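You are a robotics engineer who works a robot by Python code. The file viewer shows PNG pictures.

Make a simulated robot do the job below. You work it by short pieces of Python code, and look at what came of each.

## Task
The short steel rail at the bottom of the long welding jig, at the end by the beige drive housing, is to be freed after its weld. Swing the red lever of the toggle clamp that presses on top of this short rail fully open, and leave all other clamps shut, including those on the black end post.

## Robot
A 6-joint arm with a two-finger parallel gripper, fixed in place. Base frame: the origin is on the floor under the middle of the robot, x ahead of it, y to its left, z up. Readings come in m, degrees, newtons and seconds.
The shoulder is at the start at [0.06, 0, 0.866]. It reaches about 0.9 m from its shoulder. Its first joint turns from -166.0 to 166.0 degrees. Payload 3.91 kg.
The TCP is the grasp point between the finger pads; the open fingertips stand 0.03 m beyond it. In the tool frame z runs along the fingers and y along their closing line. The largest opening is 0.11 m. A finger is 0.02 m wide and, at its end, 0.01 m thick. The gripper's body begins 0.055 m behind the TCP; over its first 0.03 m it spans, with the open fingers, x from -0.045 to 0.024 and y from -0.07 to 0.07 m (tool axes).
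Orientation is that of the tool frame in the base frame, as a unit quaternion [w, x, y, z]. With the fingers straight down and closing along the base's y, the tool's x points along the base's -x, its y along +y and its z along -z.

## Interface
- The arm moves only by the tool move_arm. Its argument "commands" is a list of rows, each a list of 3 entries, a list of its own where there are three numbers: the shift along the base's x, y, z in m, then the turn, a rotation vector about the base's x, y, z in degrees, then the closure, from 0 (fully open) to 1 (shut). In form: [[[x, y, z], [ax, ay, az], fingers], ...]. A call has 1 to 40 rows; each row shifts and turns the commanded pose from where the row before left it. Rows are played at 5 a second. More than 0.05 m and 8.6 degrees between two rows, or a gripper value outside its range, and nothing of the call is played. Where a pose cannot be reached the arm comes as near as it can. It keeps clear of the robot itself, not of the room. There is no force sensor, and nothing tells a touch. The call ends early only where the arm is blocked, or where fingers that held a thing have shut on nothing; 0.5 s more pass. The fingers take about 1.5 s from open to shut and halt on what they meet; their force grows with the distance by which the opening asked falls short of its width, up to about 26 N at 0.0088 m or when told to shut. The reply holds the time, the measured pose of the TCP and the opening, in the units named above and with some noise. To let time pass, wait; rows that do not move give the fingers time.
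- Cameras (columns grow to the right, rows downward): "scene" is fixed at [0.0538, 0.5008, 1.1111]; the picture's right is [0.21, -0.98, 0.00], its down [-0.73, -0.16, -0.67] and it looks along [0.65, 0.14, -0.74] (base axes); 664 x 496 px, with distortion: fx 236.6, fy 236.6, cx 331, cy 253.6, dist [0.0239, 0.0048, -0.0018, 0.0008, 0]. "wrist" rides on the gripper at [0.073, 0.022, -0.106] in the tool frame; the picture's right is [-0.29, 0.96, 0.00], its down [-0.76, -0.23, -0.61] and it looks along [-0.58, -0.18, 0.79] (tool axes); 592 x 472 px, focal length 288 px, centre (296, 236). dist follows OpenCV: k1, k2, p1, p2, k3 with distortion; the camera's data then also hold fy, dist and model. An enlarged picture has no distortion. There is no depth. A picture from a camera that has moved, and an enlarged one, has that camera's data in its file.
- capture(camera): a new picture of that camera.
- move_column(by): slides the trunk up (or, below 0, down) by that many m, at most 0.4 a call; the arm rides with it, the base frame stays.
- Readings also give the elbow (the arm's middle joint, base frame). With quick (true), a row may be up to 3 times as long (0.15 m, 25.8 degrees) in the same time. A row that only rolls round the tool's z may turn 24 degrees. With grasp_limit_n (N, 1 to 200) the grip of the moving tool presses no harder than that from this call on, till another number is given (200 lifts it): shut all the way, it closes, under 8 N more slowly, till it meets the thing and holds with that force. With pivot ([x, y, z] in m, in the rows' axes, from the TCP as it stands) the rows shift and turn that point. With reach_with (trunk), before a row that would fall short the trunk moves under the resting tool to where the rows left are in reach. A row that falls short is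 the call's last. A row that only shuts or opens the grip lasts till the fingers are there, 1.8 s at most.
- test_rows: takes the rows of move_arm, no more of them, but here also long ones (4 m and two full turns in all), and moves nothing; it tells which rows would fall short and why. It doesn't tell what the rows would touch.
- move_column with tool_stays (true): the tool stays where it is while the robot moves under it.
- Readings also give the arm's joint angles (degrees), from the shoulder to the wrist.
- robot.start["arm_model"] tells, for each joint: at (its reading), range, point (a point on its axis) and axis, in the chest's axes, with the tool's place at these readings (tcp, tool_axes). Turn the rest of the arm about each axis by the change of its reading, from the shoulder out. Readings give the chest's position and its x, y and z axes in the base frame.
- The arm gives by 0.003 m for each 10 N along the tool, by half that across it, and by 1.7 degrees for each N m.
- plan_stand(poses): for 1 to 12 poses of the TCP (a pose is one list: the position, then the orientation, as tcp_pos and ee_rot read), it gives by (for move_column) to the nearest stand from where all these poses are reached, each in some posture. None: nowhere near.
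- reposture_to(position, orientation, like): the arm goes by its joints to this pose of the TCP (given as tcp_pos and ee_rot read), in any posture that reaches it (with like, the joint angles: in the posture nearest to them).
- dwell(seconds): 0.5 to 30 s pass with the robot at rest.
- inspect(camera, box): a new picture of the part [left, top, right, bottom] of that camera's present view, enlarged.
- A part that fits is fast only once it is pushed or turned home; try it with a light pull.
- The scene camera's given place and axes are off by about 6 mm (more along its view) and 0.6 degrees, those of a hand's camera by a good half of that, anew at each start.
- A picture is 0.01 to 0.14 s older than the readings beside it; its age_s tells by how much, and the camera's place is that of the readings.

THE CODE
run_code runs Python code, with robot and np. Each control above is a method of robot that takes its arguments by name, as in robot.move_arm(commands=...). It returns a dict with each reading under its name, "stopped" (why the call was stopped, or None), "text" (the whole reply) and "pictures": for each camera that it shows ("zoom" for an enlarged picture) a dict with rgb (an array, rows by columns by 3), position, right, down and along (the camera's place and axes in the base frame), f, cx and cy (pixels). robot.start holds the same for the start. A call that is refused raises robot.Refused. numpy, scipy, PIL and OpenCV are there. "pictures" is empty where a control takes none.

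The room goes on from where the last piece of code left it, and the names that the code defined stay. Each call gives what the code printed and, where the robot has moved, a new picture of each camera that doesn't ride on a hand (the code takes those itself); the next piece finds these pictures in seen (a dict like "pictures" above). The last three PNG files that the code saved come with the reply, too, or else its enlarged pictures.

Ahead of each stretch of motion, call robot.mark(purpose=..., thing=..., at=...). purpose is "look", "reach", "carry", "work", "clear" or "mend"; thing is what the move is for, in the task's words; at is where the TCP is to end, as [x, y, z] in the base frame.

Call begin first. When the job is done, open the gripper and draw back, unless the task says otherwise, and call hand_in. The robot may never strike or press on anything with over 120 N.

Request:
begin()

```text
The code runs in /workdir/runs/start0.
time: 0.0
tcp_pos: [0.37, 0.2874, 0.8644]
ee_rot: [0.0, 0.001, 1.0, -0.002]
width: 0.11
joint angles: [-42.6, 23.2, 0.0, 86.7, 0.0, 70.2, 42.6]
elbow: [0.1468, 0.0789, 1.214]
trunk travel left (down, up): [-0.306, 0.284]
chest position: [-0.0005, 0.0004, 0.8652]
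chest axes: [[1.0, 0.0004, -0.0004], [-0.0004, 1.0, -0.0011], [0.0004, 0.0011, 1.0]]
at 0 s; pictures: scene
```

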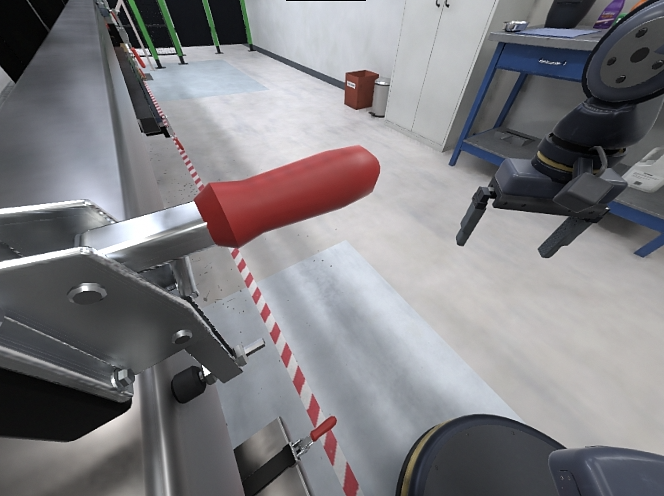

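```python
from PIL import Image
import json
s=robot.start
for k,v in s.items():
    if k!='pictures': print(k, v)
for k,p in s['pictures'].items(): print(k,{a:b for a,b in p.items() if a!='rgb'})
w=robot.capture(camera='wrist')
p=w['pictures']['wrist']; print({a:b for a,b in p.items() if a!='rgb'})
Image.fromarray(p['rgb']).resize((1184,944),Image.LANCZOS).save('w0.png')
Image.fromarray(s['pictures']['scene']['rgb']).resize((1328,992),Image.LANCZOS).save('s0.png')
z=robot.inspect(camera='scene',box=[220,385,368,496])
Image.fromarray(z['pictures']['zoom']['rgb']).save('z0.png')
print({a:b for a,b in z['pictures']['zoom'].items() if a!='rgb'})
```

```text
stopped None
text time: 0.0
tcp_pos: [0.37, 0.2874, 0.8644]
ee_rot: [0.0, 0.001, 1.0, -0.002]
width: 0.11
joint angles: [-42.6, 23.2, 0.0, 86.7, 0.0, 70.2, 42.6]
elbow: [0.1468, 0.0789, 1.214]
trunk travel left (down, up): [-0.306, 0.284]
chest position: [-0.0005, 0.0004, 0.8652]
chest axes: [[1.0, 0.0004, -0.0004], [-0.0004, 1.0, -0.0011], [0.0004, 0.0011, 1.0]]
time 0.0
tcp_pos [0.37, 0.2874, 0.8644]
ee_rot [0.0, 0.001, 1.0, -0.002]
width 0.11
joint angles [-42.6, 23.2, 0.0, 86.7, 0.0, 70.2, 42.6]
elbow [0.1468, 0.0789, 1.214]
trunk travel left (down, up) [-0.306, 0.284]
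chest position [-0.0005, 0.0004, 0.8652]
chest axes [[1.0, 0.0004, -0.0004], [-0.0004, 1.0, -0.0011], [0.0004, 0.0011, 1.0]]
arm_model {'at': [-42.61, 23.15, 0.0, 86.67, -0.01, 70.18, 42.58], 'range': [[-164.0, 164.0], [-84.0, 118.0], [0.0, 0.0], [2.0, 152.0], [-164.0, 164.0], [-115.0, 115.0], [-172.0, 172.0]], 'point': [[0.0597, -0.0007, -0.1654], [0.0597, -0.0009, 0.0002], [0.0912, 0.028, 0.1006], [0.1446, 0.0769, 0.3468], [0.2116, 0.1386, 0.2822], [0.3698, 0.2842, 0.2049], [0.3698, 0.2843, 0.1349]], 'axis': [[0.0004, 0.0011, -1.0], [-0.677, 0.736, 0.0005], [0.0, 0.0, 0.0], [-0.677, 0.736, 0.0005], [0.6925, 0.6372, -0.3382], [-0.677, 0.736, 0.0004], [0.0004, 0.001, -1.0]], 'slides': [False, False, False, False, False, False, False], 'tcp': [0.3699, 0.2844, -0.0001], 'tool_axes': [[-1.0, -0.0005, -0.0004], [-0.0005, 1.0, 0.001], [0.0004, 0.001, -1.0]]}
scene {'position': array([0.0538, 0.5008, 1.1111]), 'right': array([ 0.213, -0.977,  0.   ]), 'down': array([-0.7273, -0.1586, -0.6677]), 'along': array([ 0.6524,  0.1422, -0.7444]), 'f': 236.6, 'cx': 331.0, 'cy': 253.6, 'fy': 236.6, 'dist': array([ 0.0239,  0.0048, -0.0018,  0.0008,  0.    ]), 'model': 'radial', 'age_s': 0.017}
wrist {'position': array([0.2972, 0.3091, 0.9692]), 'right': array([ 0.2899,  0.957 , -0.0018]), 'down': array([ 0.7606, -0.2293,  0.6073]), 'along': array([ 0.5808, -0.1774, -0.7945]), 'f': 287.5, 'cx': 296.0, 'cy': 236.0, 'age_s': 0.043}
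{'position': array([0.2972, 0.3091, 0.9692]), 'right': array([ 0.2899,  0.957 , -0.0018]), 'down': array([ 0.7606, -0.2293,  0.6073]), 'along': array([ 0.5808, -0.1774, -0.7945]), 'f': 287.5, 'cx': 296.0, 'cy': 236.0, 'age_s': 0.043}
{'position': array([0.0538, 0.5008, 1.1111]), 'right': array([ 0.213, -0.977,  0.   ]), 'down': array([-0.7273, -0.1586, -0.6677]), 'along': array([ 0.6524,  0.1422, -0.7444]), 'f': 1071.7, 'cx': 497.8, 'cy': -582.2, 'age_s': 0.017}
at 0 s; pictures: w0.png, s0.png, z0.png
```

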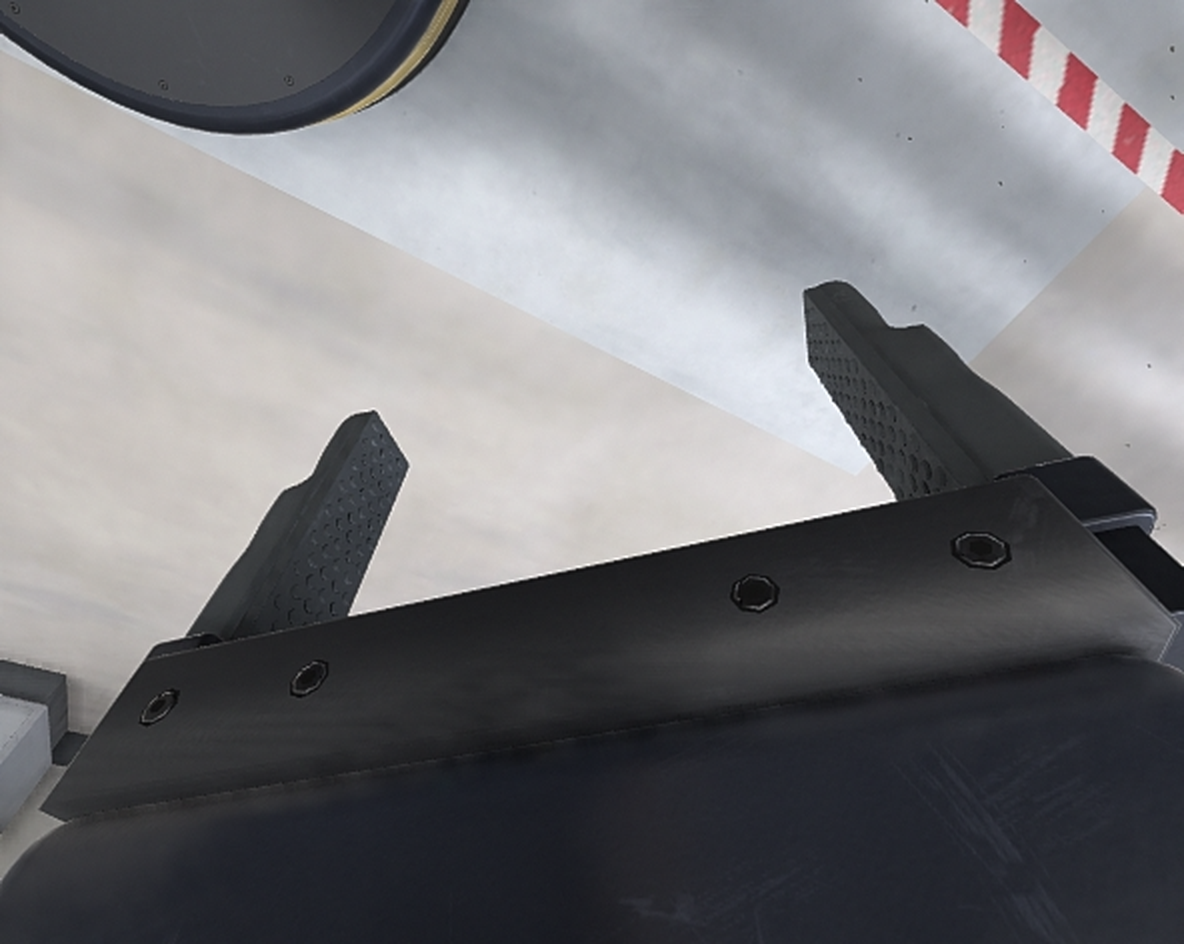

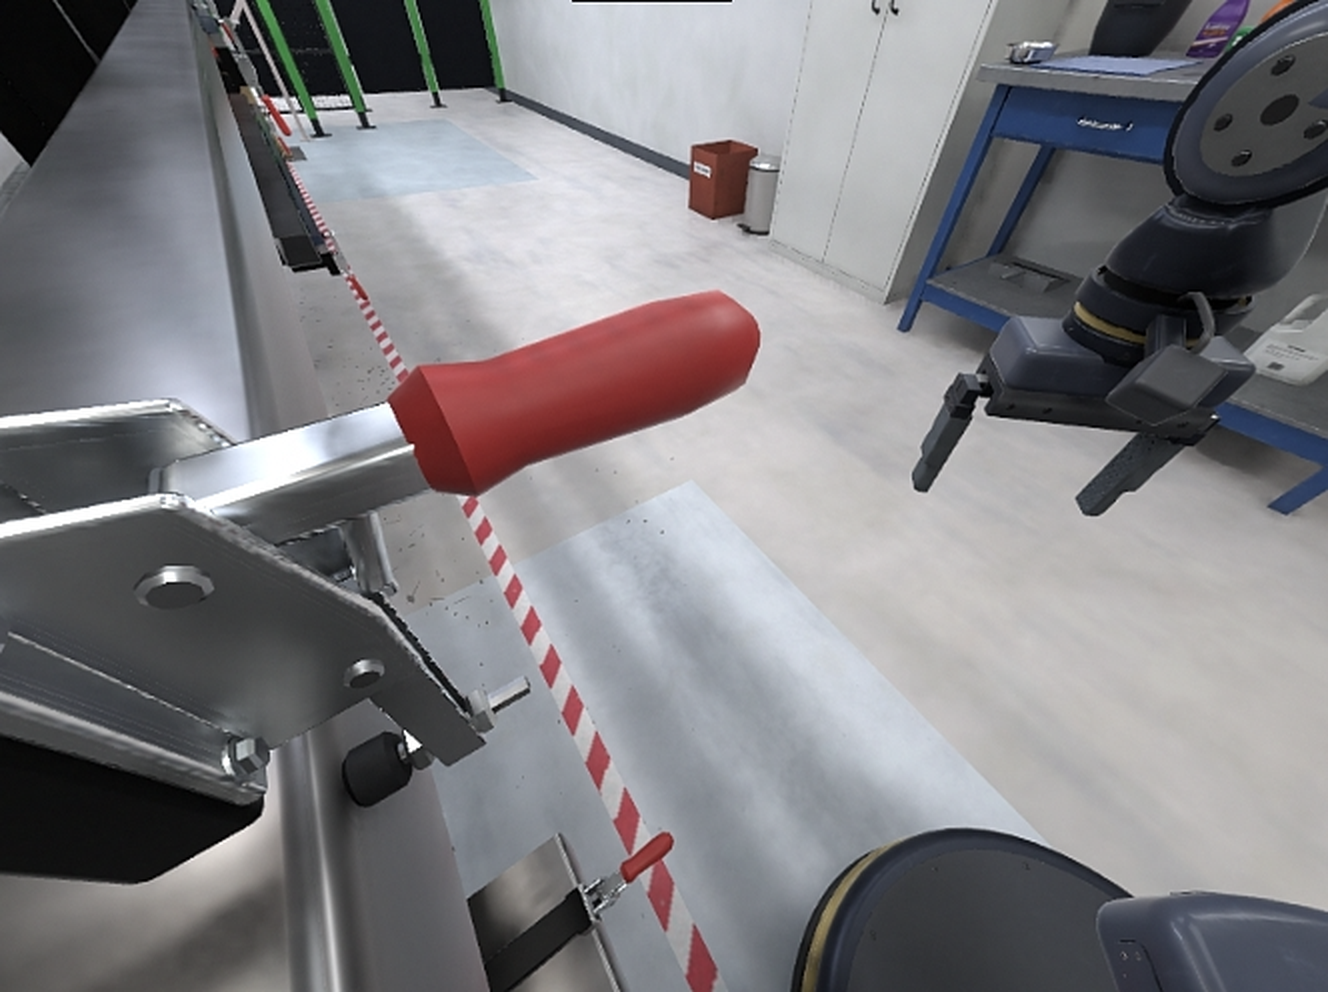

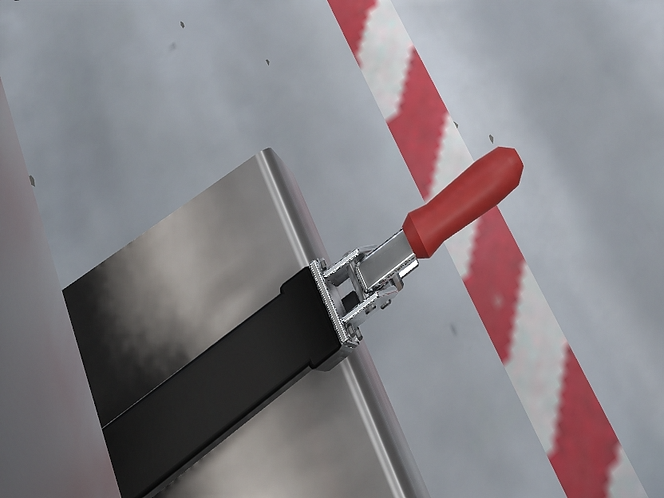

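```python
import cv2
from scipy.spatial.transform import Rotation as R
S=robot.start['pictures']['scene']
def ray(p,u,v):
    if 'dist' in p:
        K=np.array([[p['f'],0,p['cx']],[0,p.get('fy',p['f']),p['cy']],[0,0,1]])
        x,y=cv2.undistortPoints(np.array([[[u,v]]],float),K,np.array(p['dist']))[0,0]
    else:
        x,y=(u-p['cx'])/p['f'],(v-p['cy'])/p['f']
    d=np.array(p['along'])+x*np.array(p['right'])+y*np.array(p['down'])
    return np.array(p['position']),d/np.linalg.norm(d)
def atz(p,u,v,z):
    o,d=ray(p,u,v); return o+d*(z-o[2])/d[2]
a=atz(S,352,490,0);b=atz(S,178,143,0);print(a,b,np.degrees(np.arctan2(*(b-a)[1::-1])))
for uv in [(397,490),(420,437),(480,414),(560,445)]: print(uv,[atz(S,*uv,z).round(3) for z in (0.1,0.2,0.3)])
Z0=z['pictures']['zoom']
for uv in [(515,160),(415,235),(330,305),(268,148),(425,495)]: print(uv,[atz(Z0,*uv,zz).round(3) for zz in (0.3,0.4,0.5)])
z1=robot.inspect(camera='scene',box=[60,0,260,150]);Image.fromarray(z1['pictures']['zoom']['rgb']).save('z1.png')
z2=robot.inspect(camera='scene',box=[0,240,340,496]);Image.fromarray(z2['pictures']['zoom']['rgb']).save('z2.png')
z3=robot.inspect(camera='scene',box=[380,50,664,270]);Image.fromarray(z3['pictures']['zoom']['rgb']).save('z3.png')
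```

```text
[0.02188025 0.42384763 0.        ] [2.20958044 2.62156445 0.        ] 45.13086774180728
(397, 490) [array([0.054, 0.3  , 0.1  ]), array([0.054, 0.32 , 0.2  ]), array([0.054, 0.34 , 0.3  ])]
(420, 437) [array([0.196, 0.227, 0.1  ]), array([0.182, 0.254, 0.2  ]), array([0.168, 0.281, 0.3  ])]
(480, 414) [array([0.309, 0.02 , 0.1  ]), array([0.284, 0.068, 0.2  ]), array([0.258, 0.115, 0.3  ])]
(560, 445) [array([ 0.281, -0.208,  0.1  ]), array([ 0.259, -0.138,  0.2  ]), array([ 0.236, -0.068,  0.3  ])]
(515, 160) [array([0.156, 0.512, 0.3  ]), array([0.143, 0.511, 0.4  ]), array([0.131, 0.509, 0.5  ])]
(415, 235) [array([0.106, 0.563, 0.3  ]), array([0.1  , 0.556, 0.4  ]), array([0.093, 0.548, 0.5  ])]
(330, 305) [array([0.064, 0.603, 0.3  ]), array([0.063, 0.591, 0.4  ]), array([0.062, 0.578, 0.5  ])]
(268, 148) [array([0.129, 0.666, 0.3  ]), array([0.12 , 0.645, 0.4  ]), array([0.11 , 0.625, 0.5  ])]
(425, 495) [array([0.   , 0.529, 0.3  ]), array([0.007, 0.525, 0.4  ]), array([0.014, 0.522, 0.5  ])]
at 0 s; pictures: z1.png, z2.png, z3.png
```

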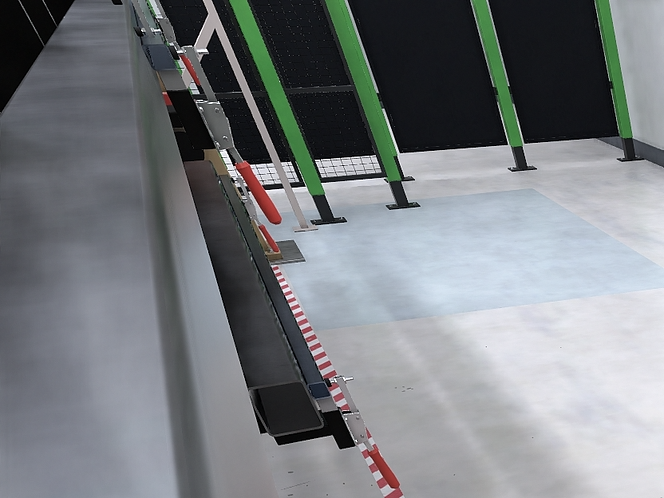

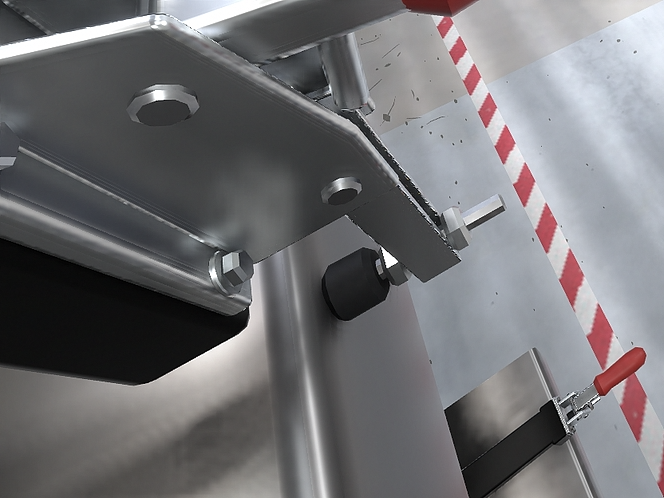

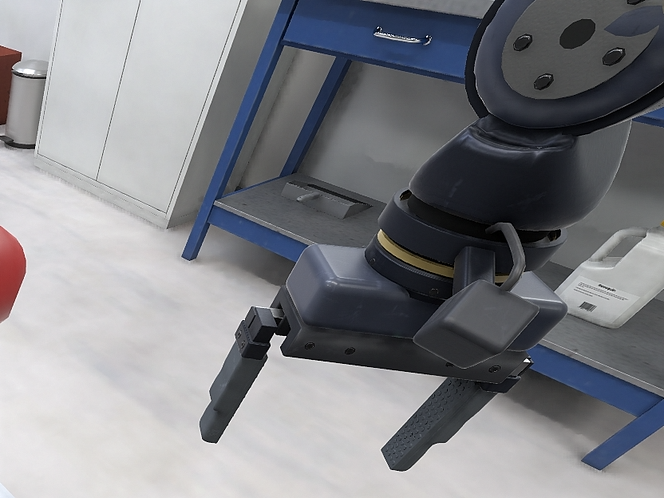

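```python
U=np.array([1,1,0])/2**.5; N=np.array([1,-1,0])/2**.5; Zv=np.array([0,0,1.])
def q2R(q): return R.from_quat([q[1],q[2],q[3],q[0]])
def R2q(r):
    x,y,z_,w=r.as_quat(); return [w,x,y,z_]
def ori(az,pitch):
    # fingers point to azimuth az, pitch below horizontal; camera below / behind
    a=np.radians(az);p=np.radians(pitch)
    h=np.array([np.cos(a),np.sin(a),0]); zt=h*np.cos(p)-Zv*np.sin(p)
    yt=np.cross(Zv,h); xt=np.cross(yt,zt)
    return R.from_matrix(np.c_[xt,yt,zt])
def line(p0,r0,p1,r1,g0,g1,step=0.035,ang=8.0,ease=True):
    p0=np.array(p0);p1=np.array(p1)
    rv=(r1*r0.inv()).as_rotvec(degrees=True)
    n=int(np.ceil(max(np.linalg.norm(p1-p0)/step,np.linalg.norm(rv)/ang,1)))
    w=np.ones(n)
    if ease and n>2: w=np.r_[0.5,np.ones(n-1),0.5]
    w=w/w.sum(); c=np.cumsum(w)
    return [[((p1-p0)*k).tolist(),(rv*k).tolist(),float(np.clip(g0+(g1-g0)*cc,0,1))] for k,cc in zip(w,c)]
def show(p,name,sc=2):
    im=Image.fromarray(p['rgb']); im.resize((im.width*sc,im.height*sc),Image.LANCZOS).save(name)
def jig(p): return np.array([np.dot(p,U),np.dot(p,N),p[2]])
def base(j): return j[0]*U+j[1]*N+j[2]*Zv
P=np.array(s['tcp_pos']);Rc=q2R(s['ee_rot'])
P1=np.array([0.34,0.31,0.76]);R1=ori(150,62)
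rows=line(P,Rc,P1,R1,0,0)
print(len(rows),robot.test_rows(commands=rows)['text'])
```

```text
20 every row is in reach
at 0 s; pictures: scene
```

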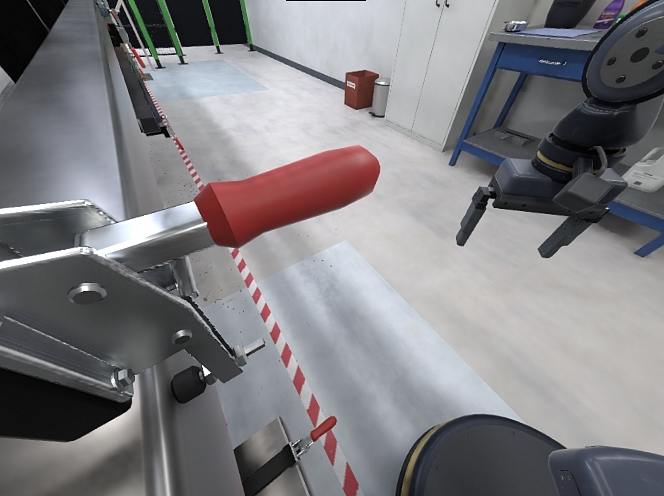

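```python
robot.mark(purpose='reach',thing='red lever of the toggle clamp on the short rail',at=P1.tolist())
r=robot.move_arm(commands=rows);print(r['text'])
P,Rc=P1,R1
W1=robot.capture(camera='wrist')['pictures']['wrist'];show(W1,'w1.png')
print({a:b for a,b in W1.items() if a!='rgb'})
```

```text
time: 5.0
tcp_pos: [0.3392, 0.3083, 0.7608]
ee_rot: [-0.059, 0.937, -0.251, -0.234]
width: 0.11
joint angles: [-35.7, 37.8, 0.0, 90.0, 27.3, 67.4, -128.4]
elbow: [0.2249, 0.1154, 1.1721]
joints allow a turn about the tool's z of: [300.0, -40.0]
trunk travel left (down, up): [-0.306, 0.284]
chest position: [-0.0003, 0.0004, 0.8652]
chest axes: [[1.0, 0.0, -0.0006], [0.0, 1.0, -0.0011], [0.0006, 0.0011, 1.0]]
{'position': array([0.4274, 0.2333, 0.8199]), 'right': array([-0.6984, -0.701 ,  0.1442]), 'down': array([-0.2172,  0.3996,  0.8906]), 'along': array([-0.6819,  0.5907, -0.4314]), 'f': 287.5, 'cx': 296.0, 'cy': 236.0, 'age_s': 0.042}
at 5 s; pictures: scene, w1.png
```

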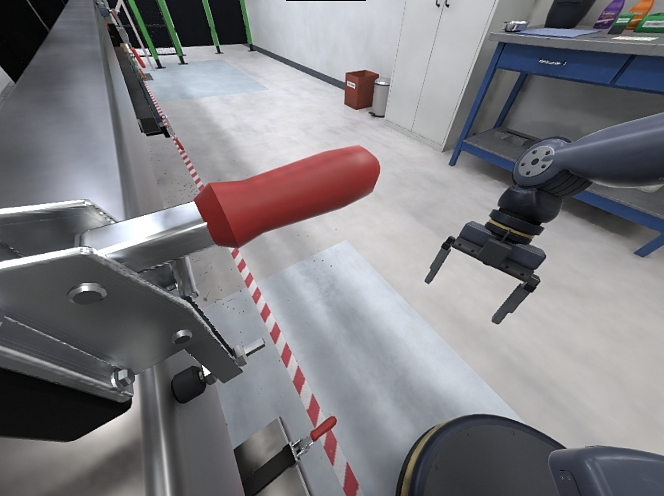

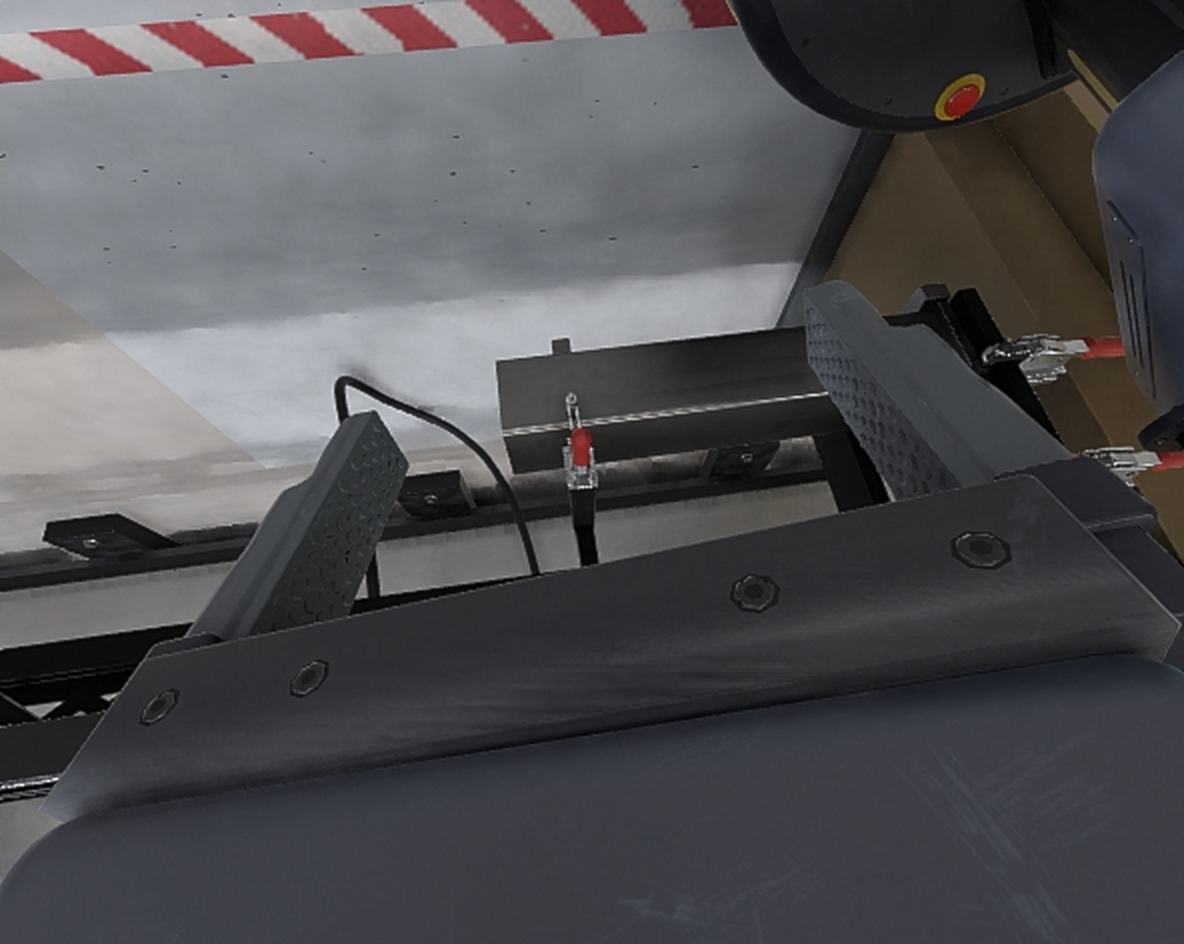

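```python
def zoom(cam,box,name,flip=False):
    p=robot.inspect(camera=cam,box=box)['pictures']['zoom']
    im=Image.fromarray(p['rgb']).resize((p['rgb'].shape[1]*2,p['rgb'].shape[0]*2),Image.LANCZOS)
    if flip: im=im.rotate(180)
    im.save(name); return p
A1=zoom('wrist',[240,180,340,260],'a1.png')
A2=zoom('wrist',[230,70,592,330],'a2.png',True)
B1=zoom('scene',[250,400,360,483],'b1.png')
```

```text
at 5 s; pictures: a1.png, a2.png, b1.png
```

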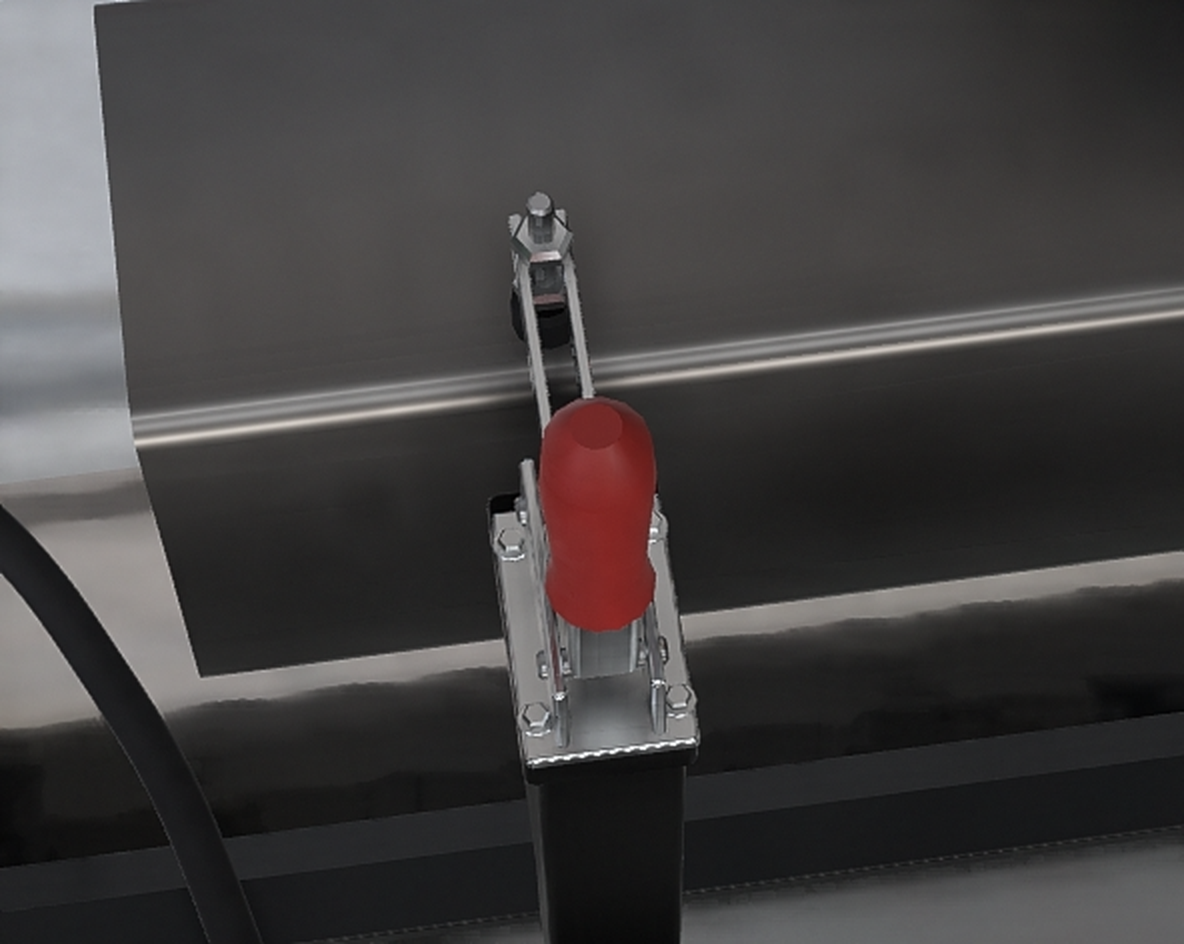

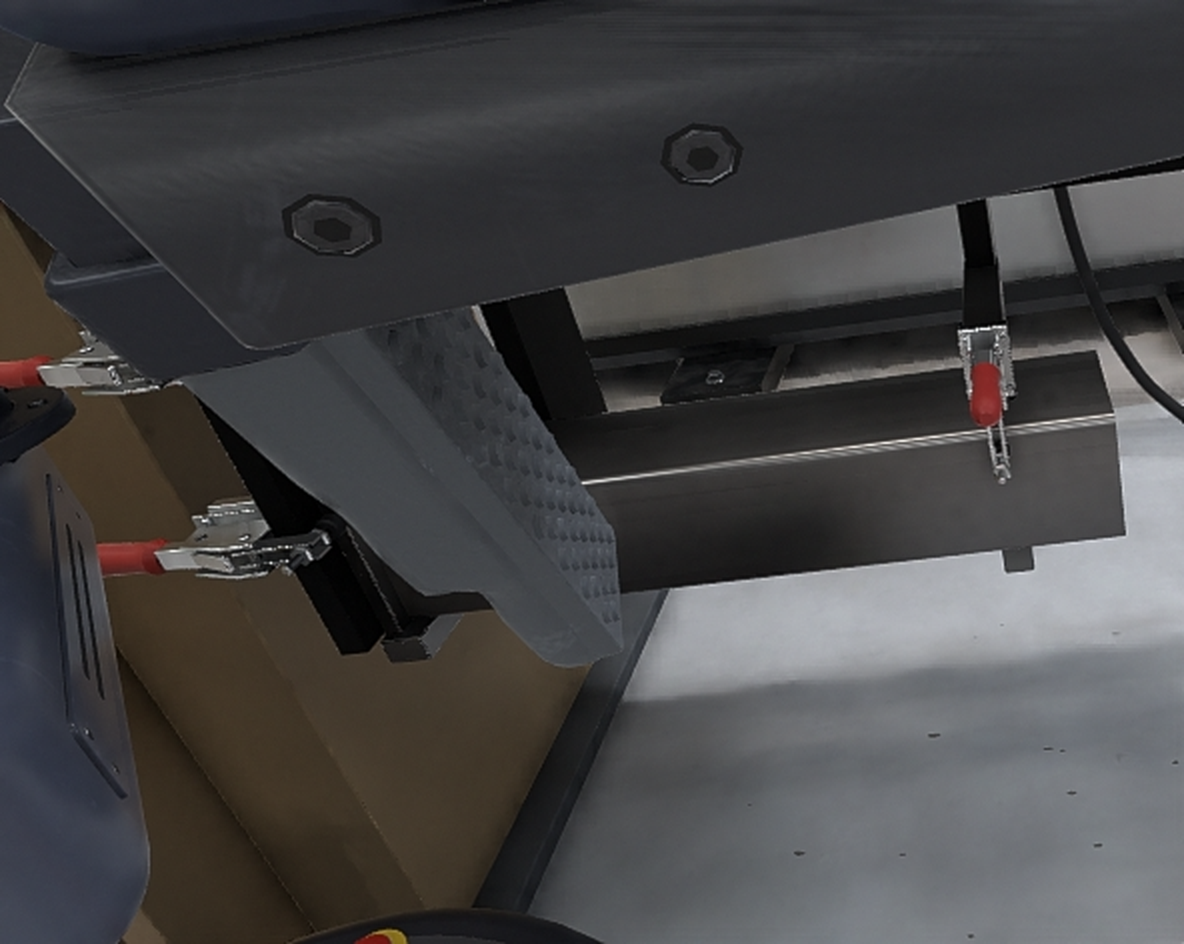

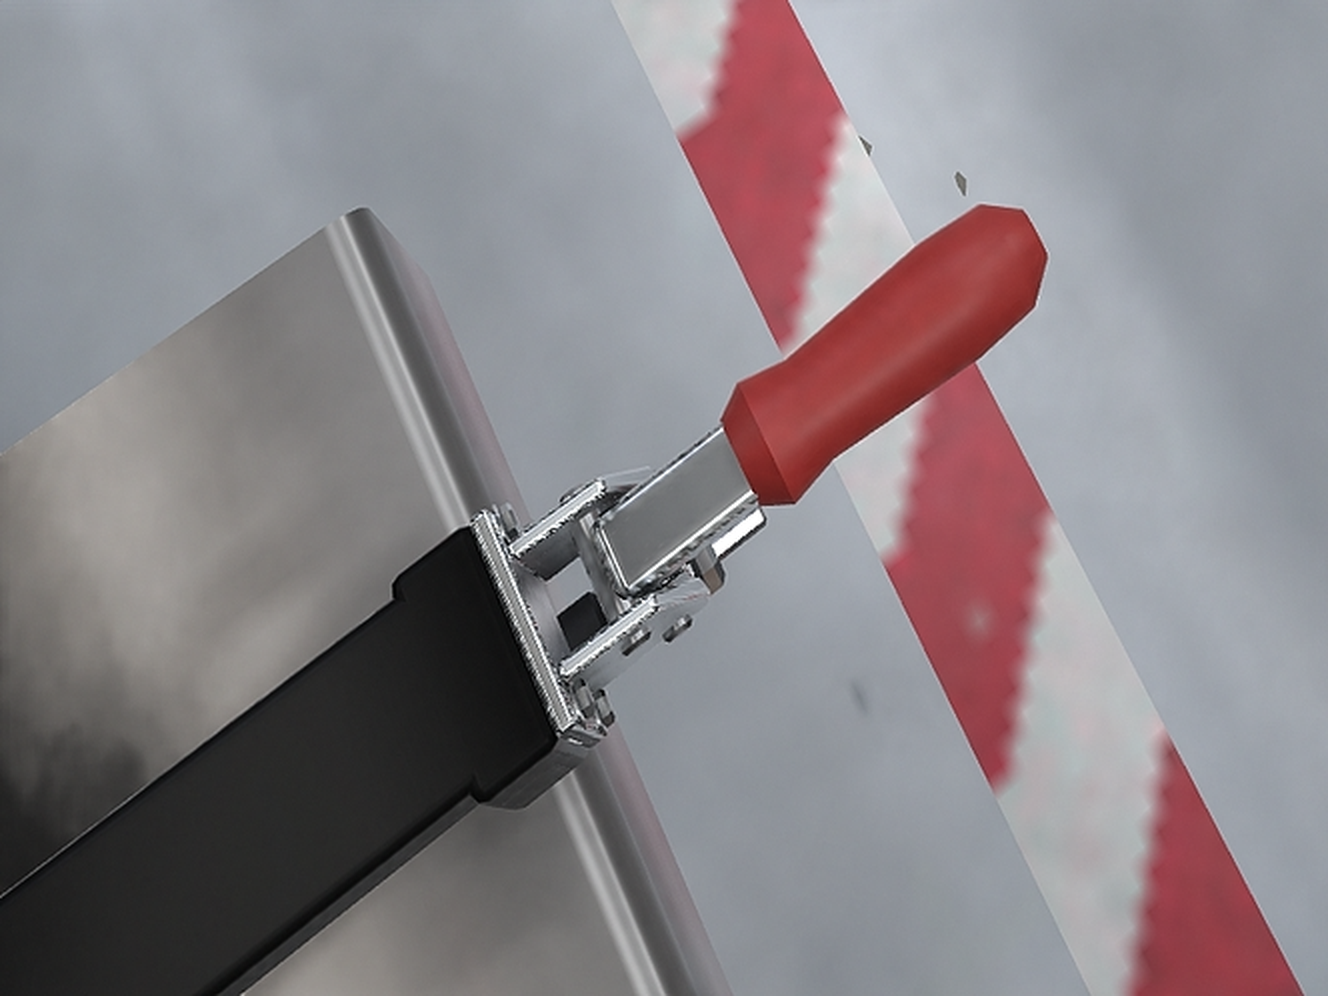

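```python
def tri(obs):
    A=np.zeros((3,3));b=np.zeros(3);L=[]
    for p,u,v in obs:
        o,d=ray(p,u/2,v/2);M=np.eye(3)-np.outer(d,d);A+=M;b+=M@o;L.append((M,o))
    x=np.linalg.solve(A,b); return x,[round(float(np.linalg.norm(M@(x-o))),4) for M,o in L]
pts={'tip':((598,425),(1035,232)),'collar':((601,582),(768,442)),'rivet-u':((664,652),(637,641)),'rivet+u':((541,664),(570,492)),
'rivet2-u':((658,497),(678,629)),'plate-u':((697,742),(572,728)),'plate+u':((528,764),(487,515)),'rail':((133,430),(355,210)),'spindle':((540,203),(762,520))}
for k,(a,b) in pts.items():
    x,e=tri([(A1,*a),(B1,*b)]);print(k,x.round(4),jig(x).round(4),e)
C1=zoom('scene',[0,130,400,430],'c1.png')
```

```text
tip [0.1205 0.5057 0.5864] [ 0.4428 -0.2724  0.5864] [0.0013, 0.0013]
collar [0.0876 0.5387 0.5869] [ 0.4428 -0.319   0.5869] [0.001, 0.001]
rivet-u [0.0621 0.5507 0.5871] [ 0.4333 -0.3455  0.5871] [0.0012, 0.0012]
rivet+u [0.0758 0.5649 0.5863] [ 0.453  -0.3458  0.5863] [0.0013, 0.0013]
rivet2-u [0.0643 0.5466 0.562 ] [ 0.432 -0.341  0.562] [0.0025, 0.0025]
plate-u [0.0515 0.5557 0.5984] [ 0.4294 -0.3565  0.5984] [0.0009, 0.0009]
plate+u [0.0708 0.5745 0.5985] [ 0.4563 -0.3562  0.5985] [0.0006, 0.0006]
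rail [0.1073 0.6202 0.5245] [ 0.5145 -0.3627  0.5245] [0.0006, 0.0006]
spindle [0.0827 0.5428 0.5137] [ 0.4423 -0.3254  0.5137] [0.0005, 0.0005]
at 5 s; pictures: c1.png
```

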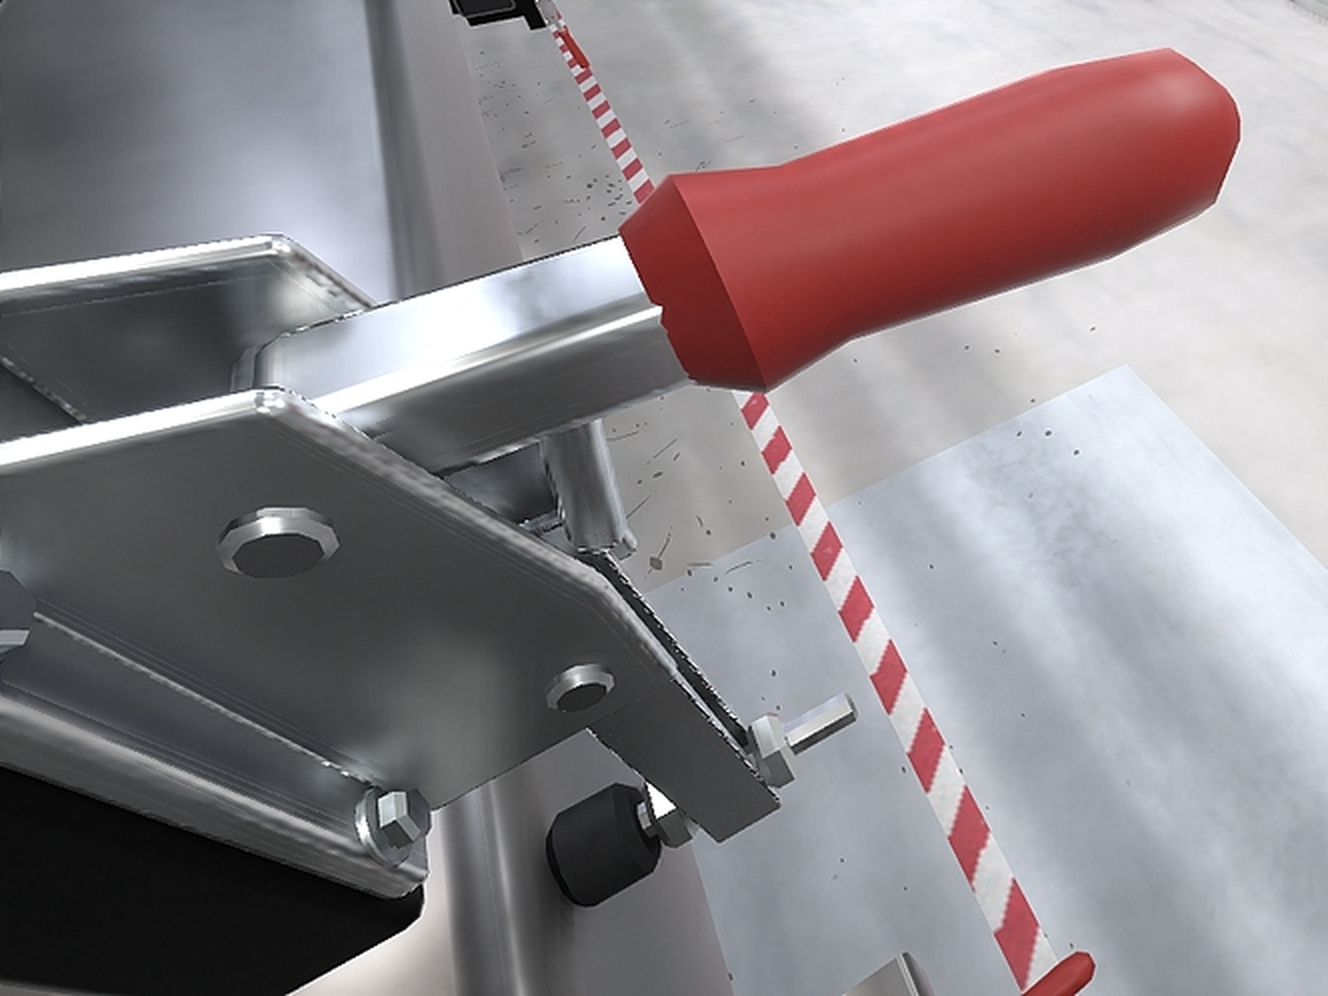

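```python
H=base([0.443,-0.3456,0.5867]);RG=0.059
R2=ori(135,15);zt=R2.as_matrix()[:,2]
P2=H+N*RG-zt*0.07
rows=line(P,Rc,P2,R2,0,0.6,step=0.03,ang=6)
t=robot.test_rows(commands=rows)['text'];print(len(rows),t)
if 'every row' in t:
    robot.mark(purpose='reach',thing='red lever of the toggle clamp on the short rail',at=P2.tolist())
    r=robot.move_arm(commands=rows);print(r['text'],r['stopped'],P2)
    P,Rc=P2,R2
    W2=robot.capture(camera='wrist')['pictures']['wrist'];show(W2,'w2.png')
    A2=zoom('wrist',[200,20,420,220],'a2.png')
    B2=zoom('scene',[270,370,400,468],'b2.png')
```

```text
11 every row is in reach
time: 7.7
tcp_pos: [0.1579, 0.4671, 0.6052]
ee_rot: [-0.232, 0.734, -0.302, -0.563]
width: 0.0439
joint angles: [-53.9, 74.5, 0.0, 90.0, 94.4, 73.3, -164.1]
elbow: [0.2591, 0.2751, 0.9928]
joints allow a turn about the tool's z of: [330.0, 0.0]
trunk travel left (down, up): [-0.306, 0.284]
chest position: [-0.0004, 0.0008, 0.8652]
chest axes: [[1.0, -0.0001, -0.0004], [0.0001, 1.0, -0.0016], [0.0004, 0.0016, 1.0]] None [0.15840239 0.46809422 0.60481733]
at 8 s; pictures: scene, w2.png, a2.png, b2.png
```

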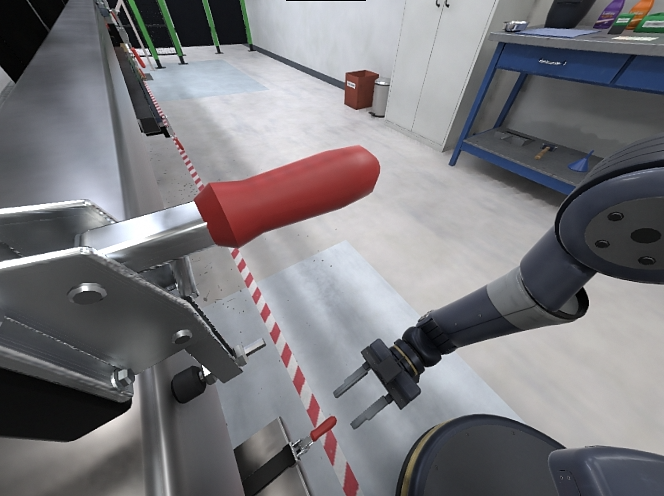

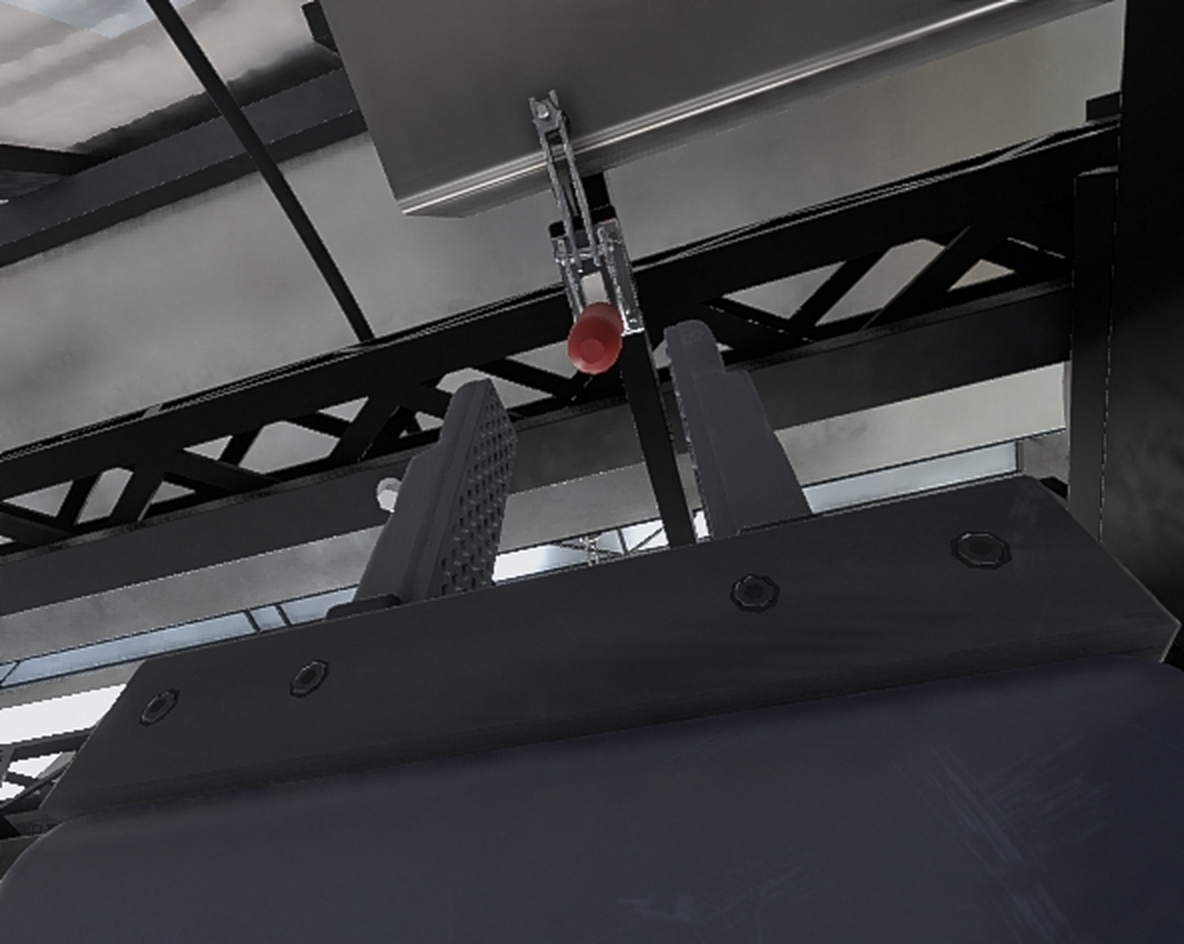

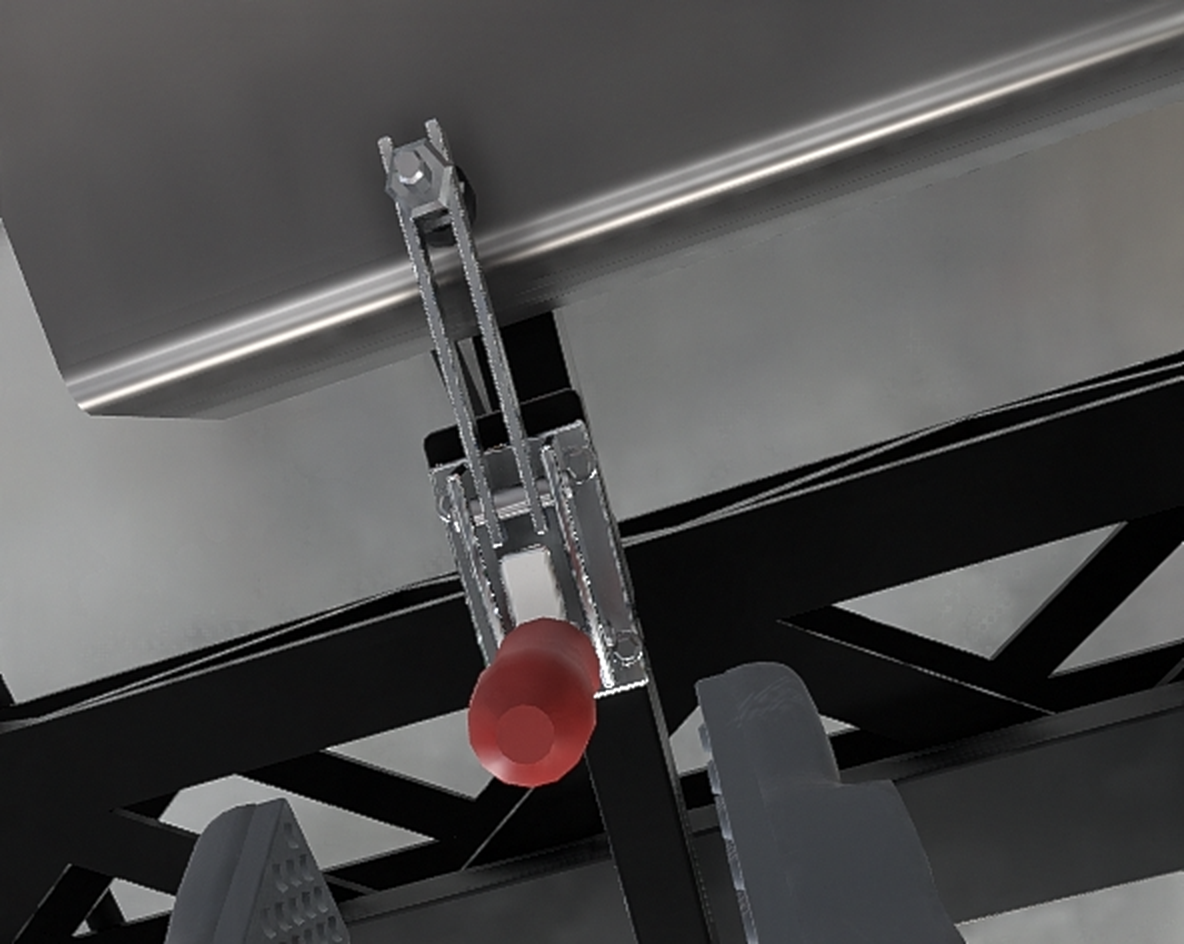

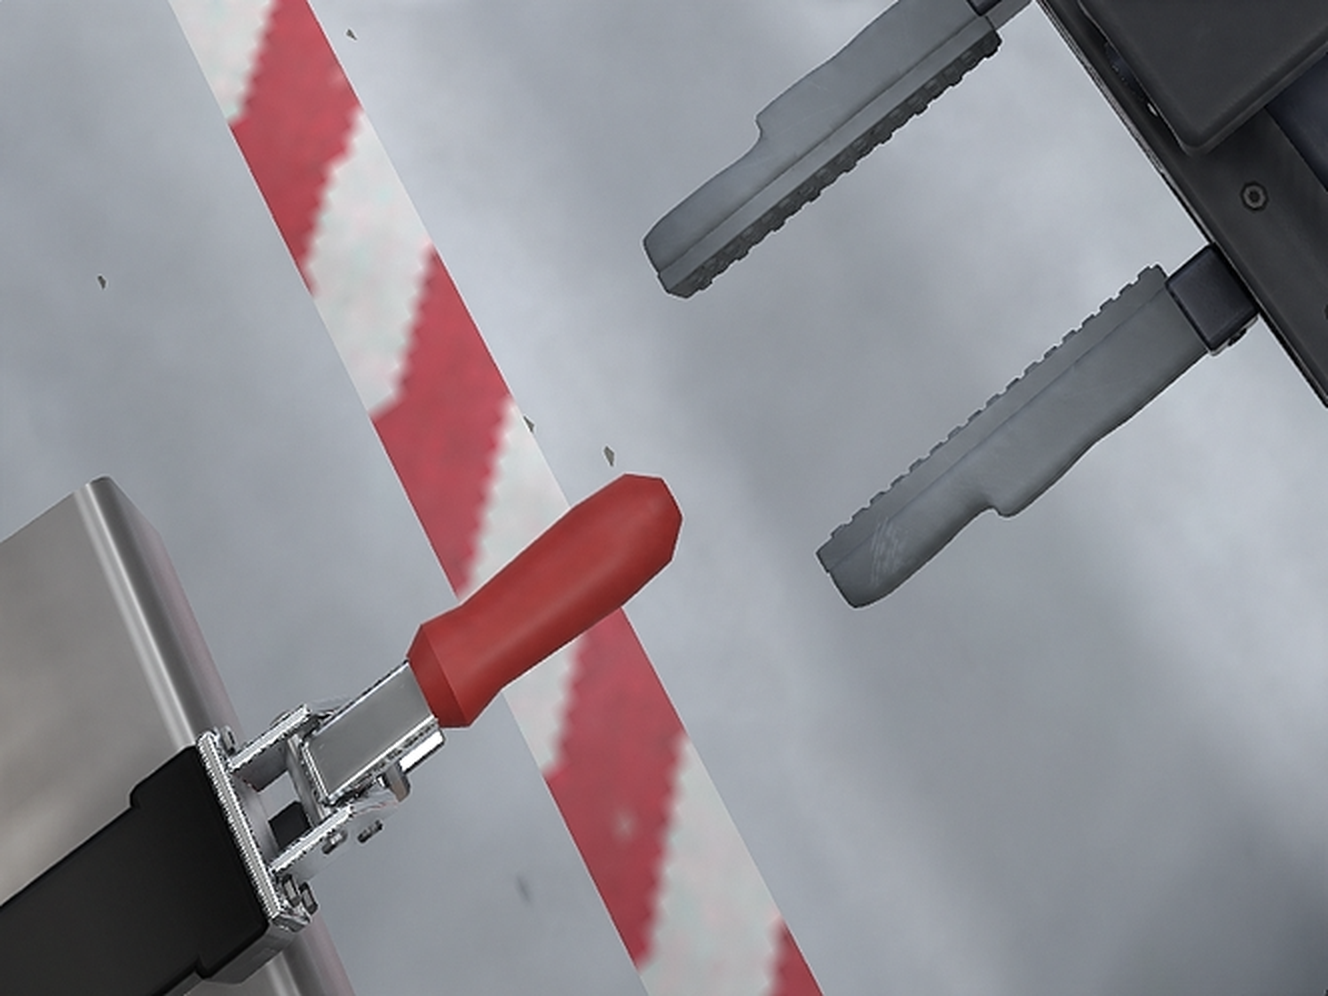

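```python
p2={'tip':(524,733),'plate-u':(647,683),'spindle':(407,163),'rail':(78,398)}
for k,c in p2.items():
    a,b=pts[k]
    for nm,obs in [('w1w2',[(A1,*a),(A2,*c)]),('s w2',[(B1,*b),(A2,*c)]),('all',[(A1,*a),(B1,*b),(A2,*c)])]:
        x,e=tri(obs);print(k,nm,jig(x).round(4),e)
def proj(p,X):
    d=np.array(X)-p['position'];zc=d@p['along']
    return np.array([p['cx']+p['f']*(d@p['right'])/zc,p['cy']+p['f']*(d@p['down'])/zc])*2
Tm=np.array(r['tcp_pos']);Rm=q2R(r['ee_rot']);print('tcp',jig(Tm),jig(P),(Rm*Rc.inv()).as_rotvec(degrees=True))
for sy in (1,-1):
  for sx in (0.008,-0.008):
    X=Tm+Rm.apply([sx,sy*0.022,0.03]);print(sy,sx,proj(B2,X).round(),proj(A2,X).round(),proj(W2,X).round())
def swing(p,rc,a0,a1,pi0,pi1,n,g=1.0,off=0.01,rg=None):
    rows=[];rg=RG if rg is None else rg
    for i in range(1,n+1):
        a=np.radians(a0+(a1-a0)*i/n);rr=ori(135,pi0+(pi1-pi0)*i/n)
        q=H+rg*(N*np.cos(a)+Zv*np.sin(a))-rr.as_matrix()[:,2]*off
        rows.append([(q-p).tolist(),(rr*rc.inv()).as_rotvec(degrees=True).tolist(),g]);p,rc=q,rr
    return rows,p,rc
P3=H+N*RG-zt*0.01
ra=line(P,Rc,P3,R2,.6,.6)
rb,p_,r_=swing(P3,R2,0,30,15,45,5);rc_,p_,r_=swing(p_,r_,30,110,45,65,10)
print(robot.test_rows(commands=ra+rb+rc_)['text'])
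```

```text
tip w1w2 [ 0.4417 -0.2661  0.5898] [0.0001, 0.0001]
tip s w2 [ 0.4431 -0.273   0.5911] [0.0006, 0.0006]
tip all [ 0.4426 -0.2715  0.589 ] [0.0022, 0.0018, 0.0017]
plate-u w1w2 [ 0.4285 -0.3501  0.6012] [0.0005, 0.0005]
plate-u s w2 [ 0.4291 -0.3563  0.6024] [0.0009, 0.0009]
plate-u all [ 0.429  -0.3555  0.6007] [0.0018, 0.0015, 0.0017]
spindle w1w2 [ 0.442  -0.3204  0.517 ] [0.0002, 0.0002]
spindle s w2 [ 0.4425 -0.3254  0.5161] [0.0002, 0.0002]
spindle all [ 0.4423 -0.3249  0.5153] [0.0012, 0.0006, 0.0009]
rail w1w2 [ 0.5137 -0.3589  0.5265] [0.0002, 0.0002]
rail s w2 [ 0.515  -0.3626  0.5259] [0.0002, 0.0002]
rail all [ 0.5146 -0.3623  0.5254] [0.001, 0.0005, 0.0007]
tcp [ 0.44194174 -0.21863742  0.6052    ] [ 0.443      -0.21898519  0.60481733] [ 0.01485646 -0.02759823  0.24812333]
1 0.008 [876. 534.] [703. 715.] [667. 343.]
1 -0.008 [863. 537.] [733. 839.] [680. 396.]
-1 0.008 [734. 293.] [323. 820.] [506. 387.]
-1 -0.008 [718. 289.] [373. 932.] [527. 435.]
every row is in reach
at 8 s; pictures: scene
```

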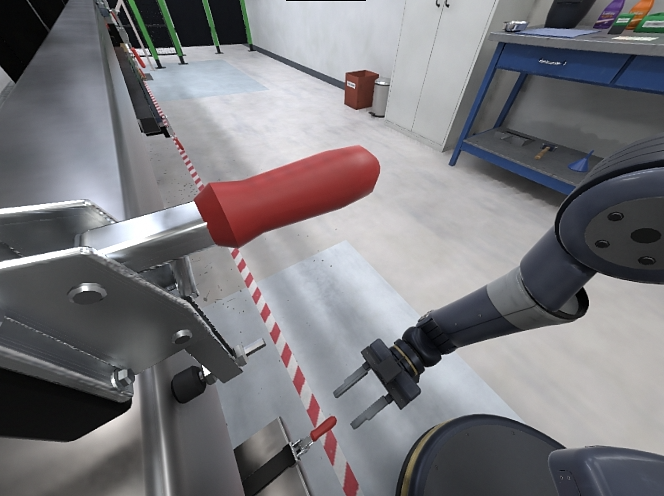

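```python
from scipy.optimize import least_squares
def cproj(p,X,c):
    M=np.array([p['right'],p['down'],p['along']]);d=M@(np.array(X)-p['position'])-c[:3]
    d=R.from_rotvec(c[3:]).apply(d)
    return np.array([p['cx']+p['f']*d[0]/d[2],p['cy']+p['f']*d[1]/d[2]])*2
names=list(pts)
X0=np.array([tri([(A1,*pts[k][0]),(B1,*pts[k][1])])[0] for k in names])
def res(v):
    cs,cw=v[:6],v[6:12];fx,fy,fz=v[12:15];X=v[15:].reshape(-1,3);o=[]
    o+=list(cs[:3]/0.005)+list(cs[3:]/0.008)+list(cw[:3]/0.0025)+list(cw[3:]/0.005)
    o+=[(fx-0.009)/0.002,(fy-0.023)/0.002,(fz-0.03)/0.001]
    for k,x in zip(names,X):
        sg=15 if k=='rivet2-u' else 4
        o+=list((cproj(A1,x,cw)-pts[k][0])/sg)+list((cproj(B1,x,cs)-pts[k][1])/sg)
        if k in p2:o+=list((cproj(A2,x,cw)-p2[k])/4)
    F=lambda sx,sy:Tm+Rm.apply([sx*fx,sy*fy,fz])
    o+=list((cproj(A2,F(1,1),cw)-(697,681))/4)+list((cproj(A2,F(1,-1),cw)-(285,800))/4)+list((cproj(A2,F(-1,-1),cw)-(346,930))/6)
    o+=list((cproj(B2,F(-1,1),cs)-(817,553))/4)+list((cproj(B2,F(-1,-1),cs)-(668,289))/4)+list((cproj(B2,F(1,-1),cs)-(688,297))/4)
    return np.array(o)
sol=least_squares(res,np.r_[np.zeros(12),0.009,0.023,0.03,X0.ravel()],x_scale=0.001)
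v=sol.x;CS,CW=v[:6],v[6:12];print(sol.cost,v[:15].round(4))
for k,x in zip(names,v[15:].reshape(-1,3)):print(k,jig(x).round(4))
```

```text
5.8002975830031485 [ 0.0062 -0.0002 -0.0011 -0.003  -0.0026  0.0024  0.0019  0.0014  0.0022
 -0.001  -0.0009 -0.0024  0.0093  0.0234  0.0302]
tip [ 0.44   -0.2655  0.5919]
collar [ 0.44   -0.3118  0.5919]
rivet-u [ 0.4306 -0.3381  0.5919]
rivet+u [ 0.4501 -0.3383  0.5911]
rivet2-u [ 0.4295 -0.3333  0.5676]
plate-u [ 0.4266 -0.349   0.6031]
plate+u [ 0.4532 -0.3488  0.6028]
rail [ 0.5105 -0.355   0.5298]
spindle [ 0.4395 -0.3179  0.5203]
at 8 s; pictures: none, as the robot has not moved
```

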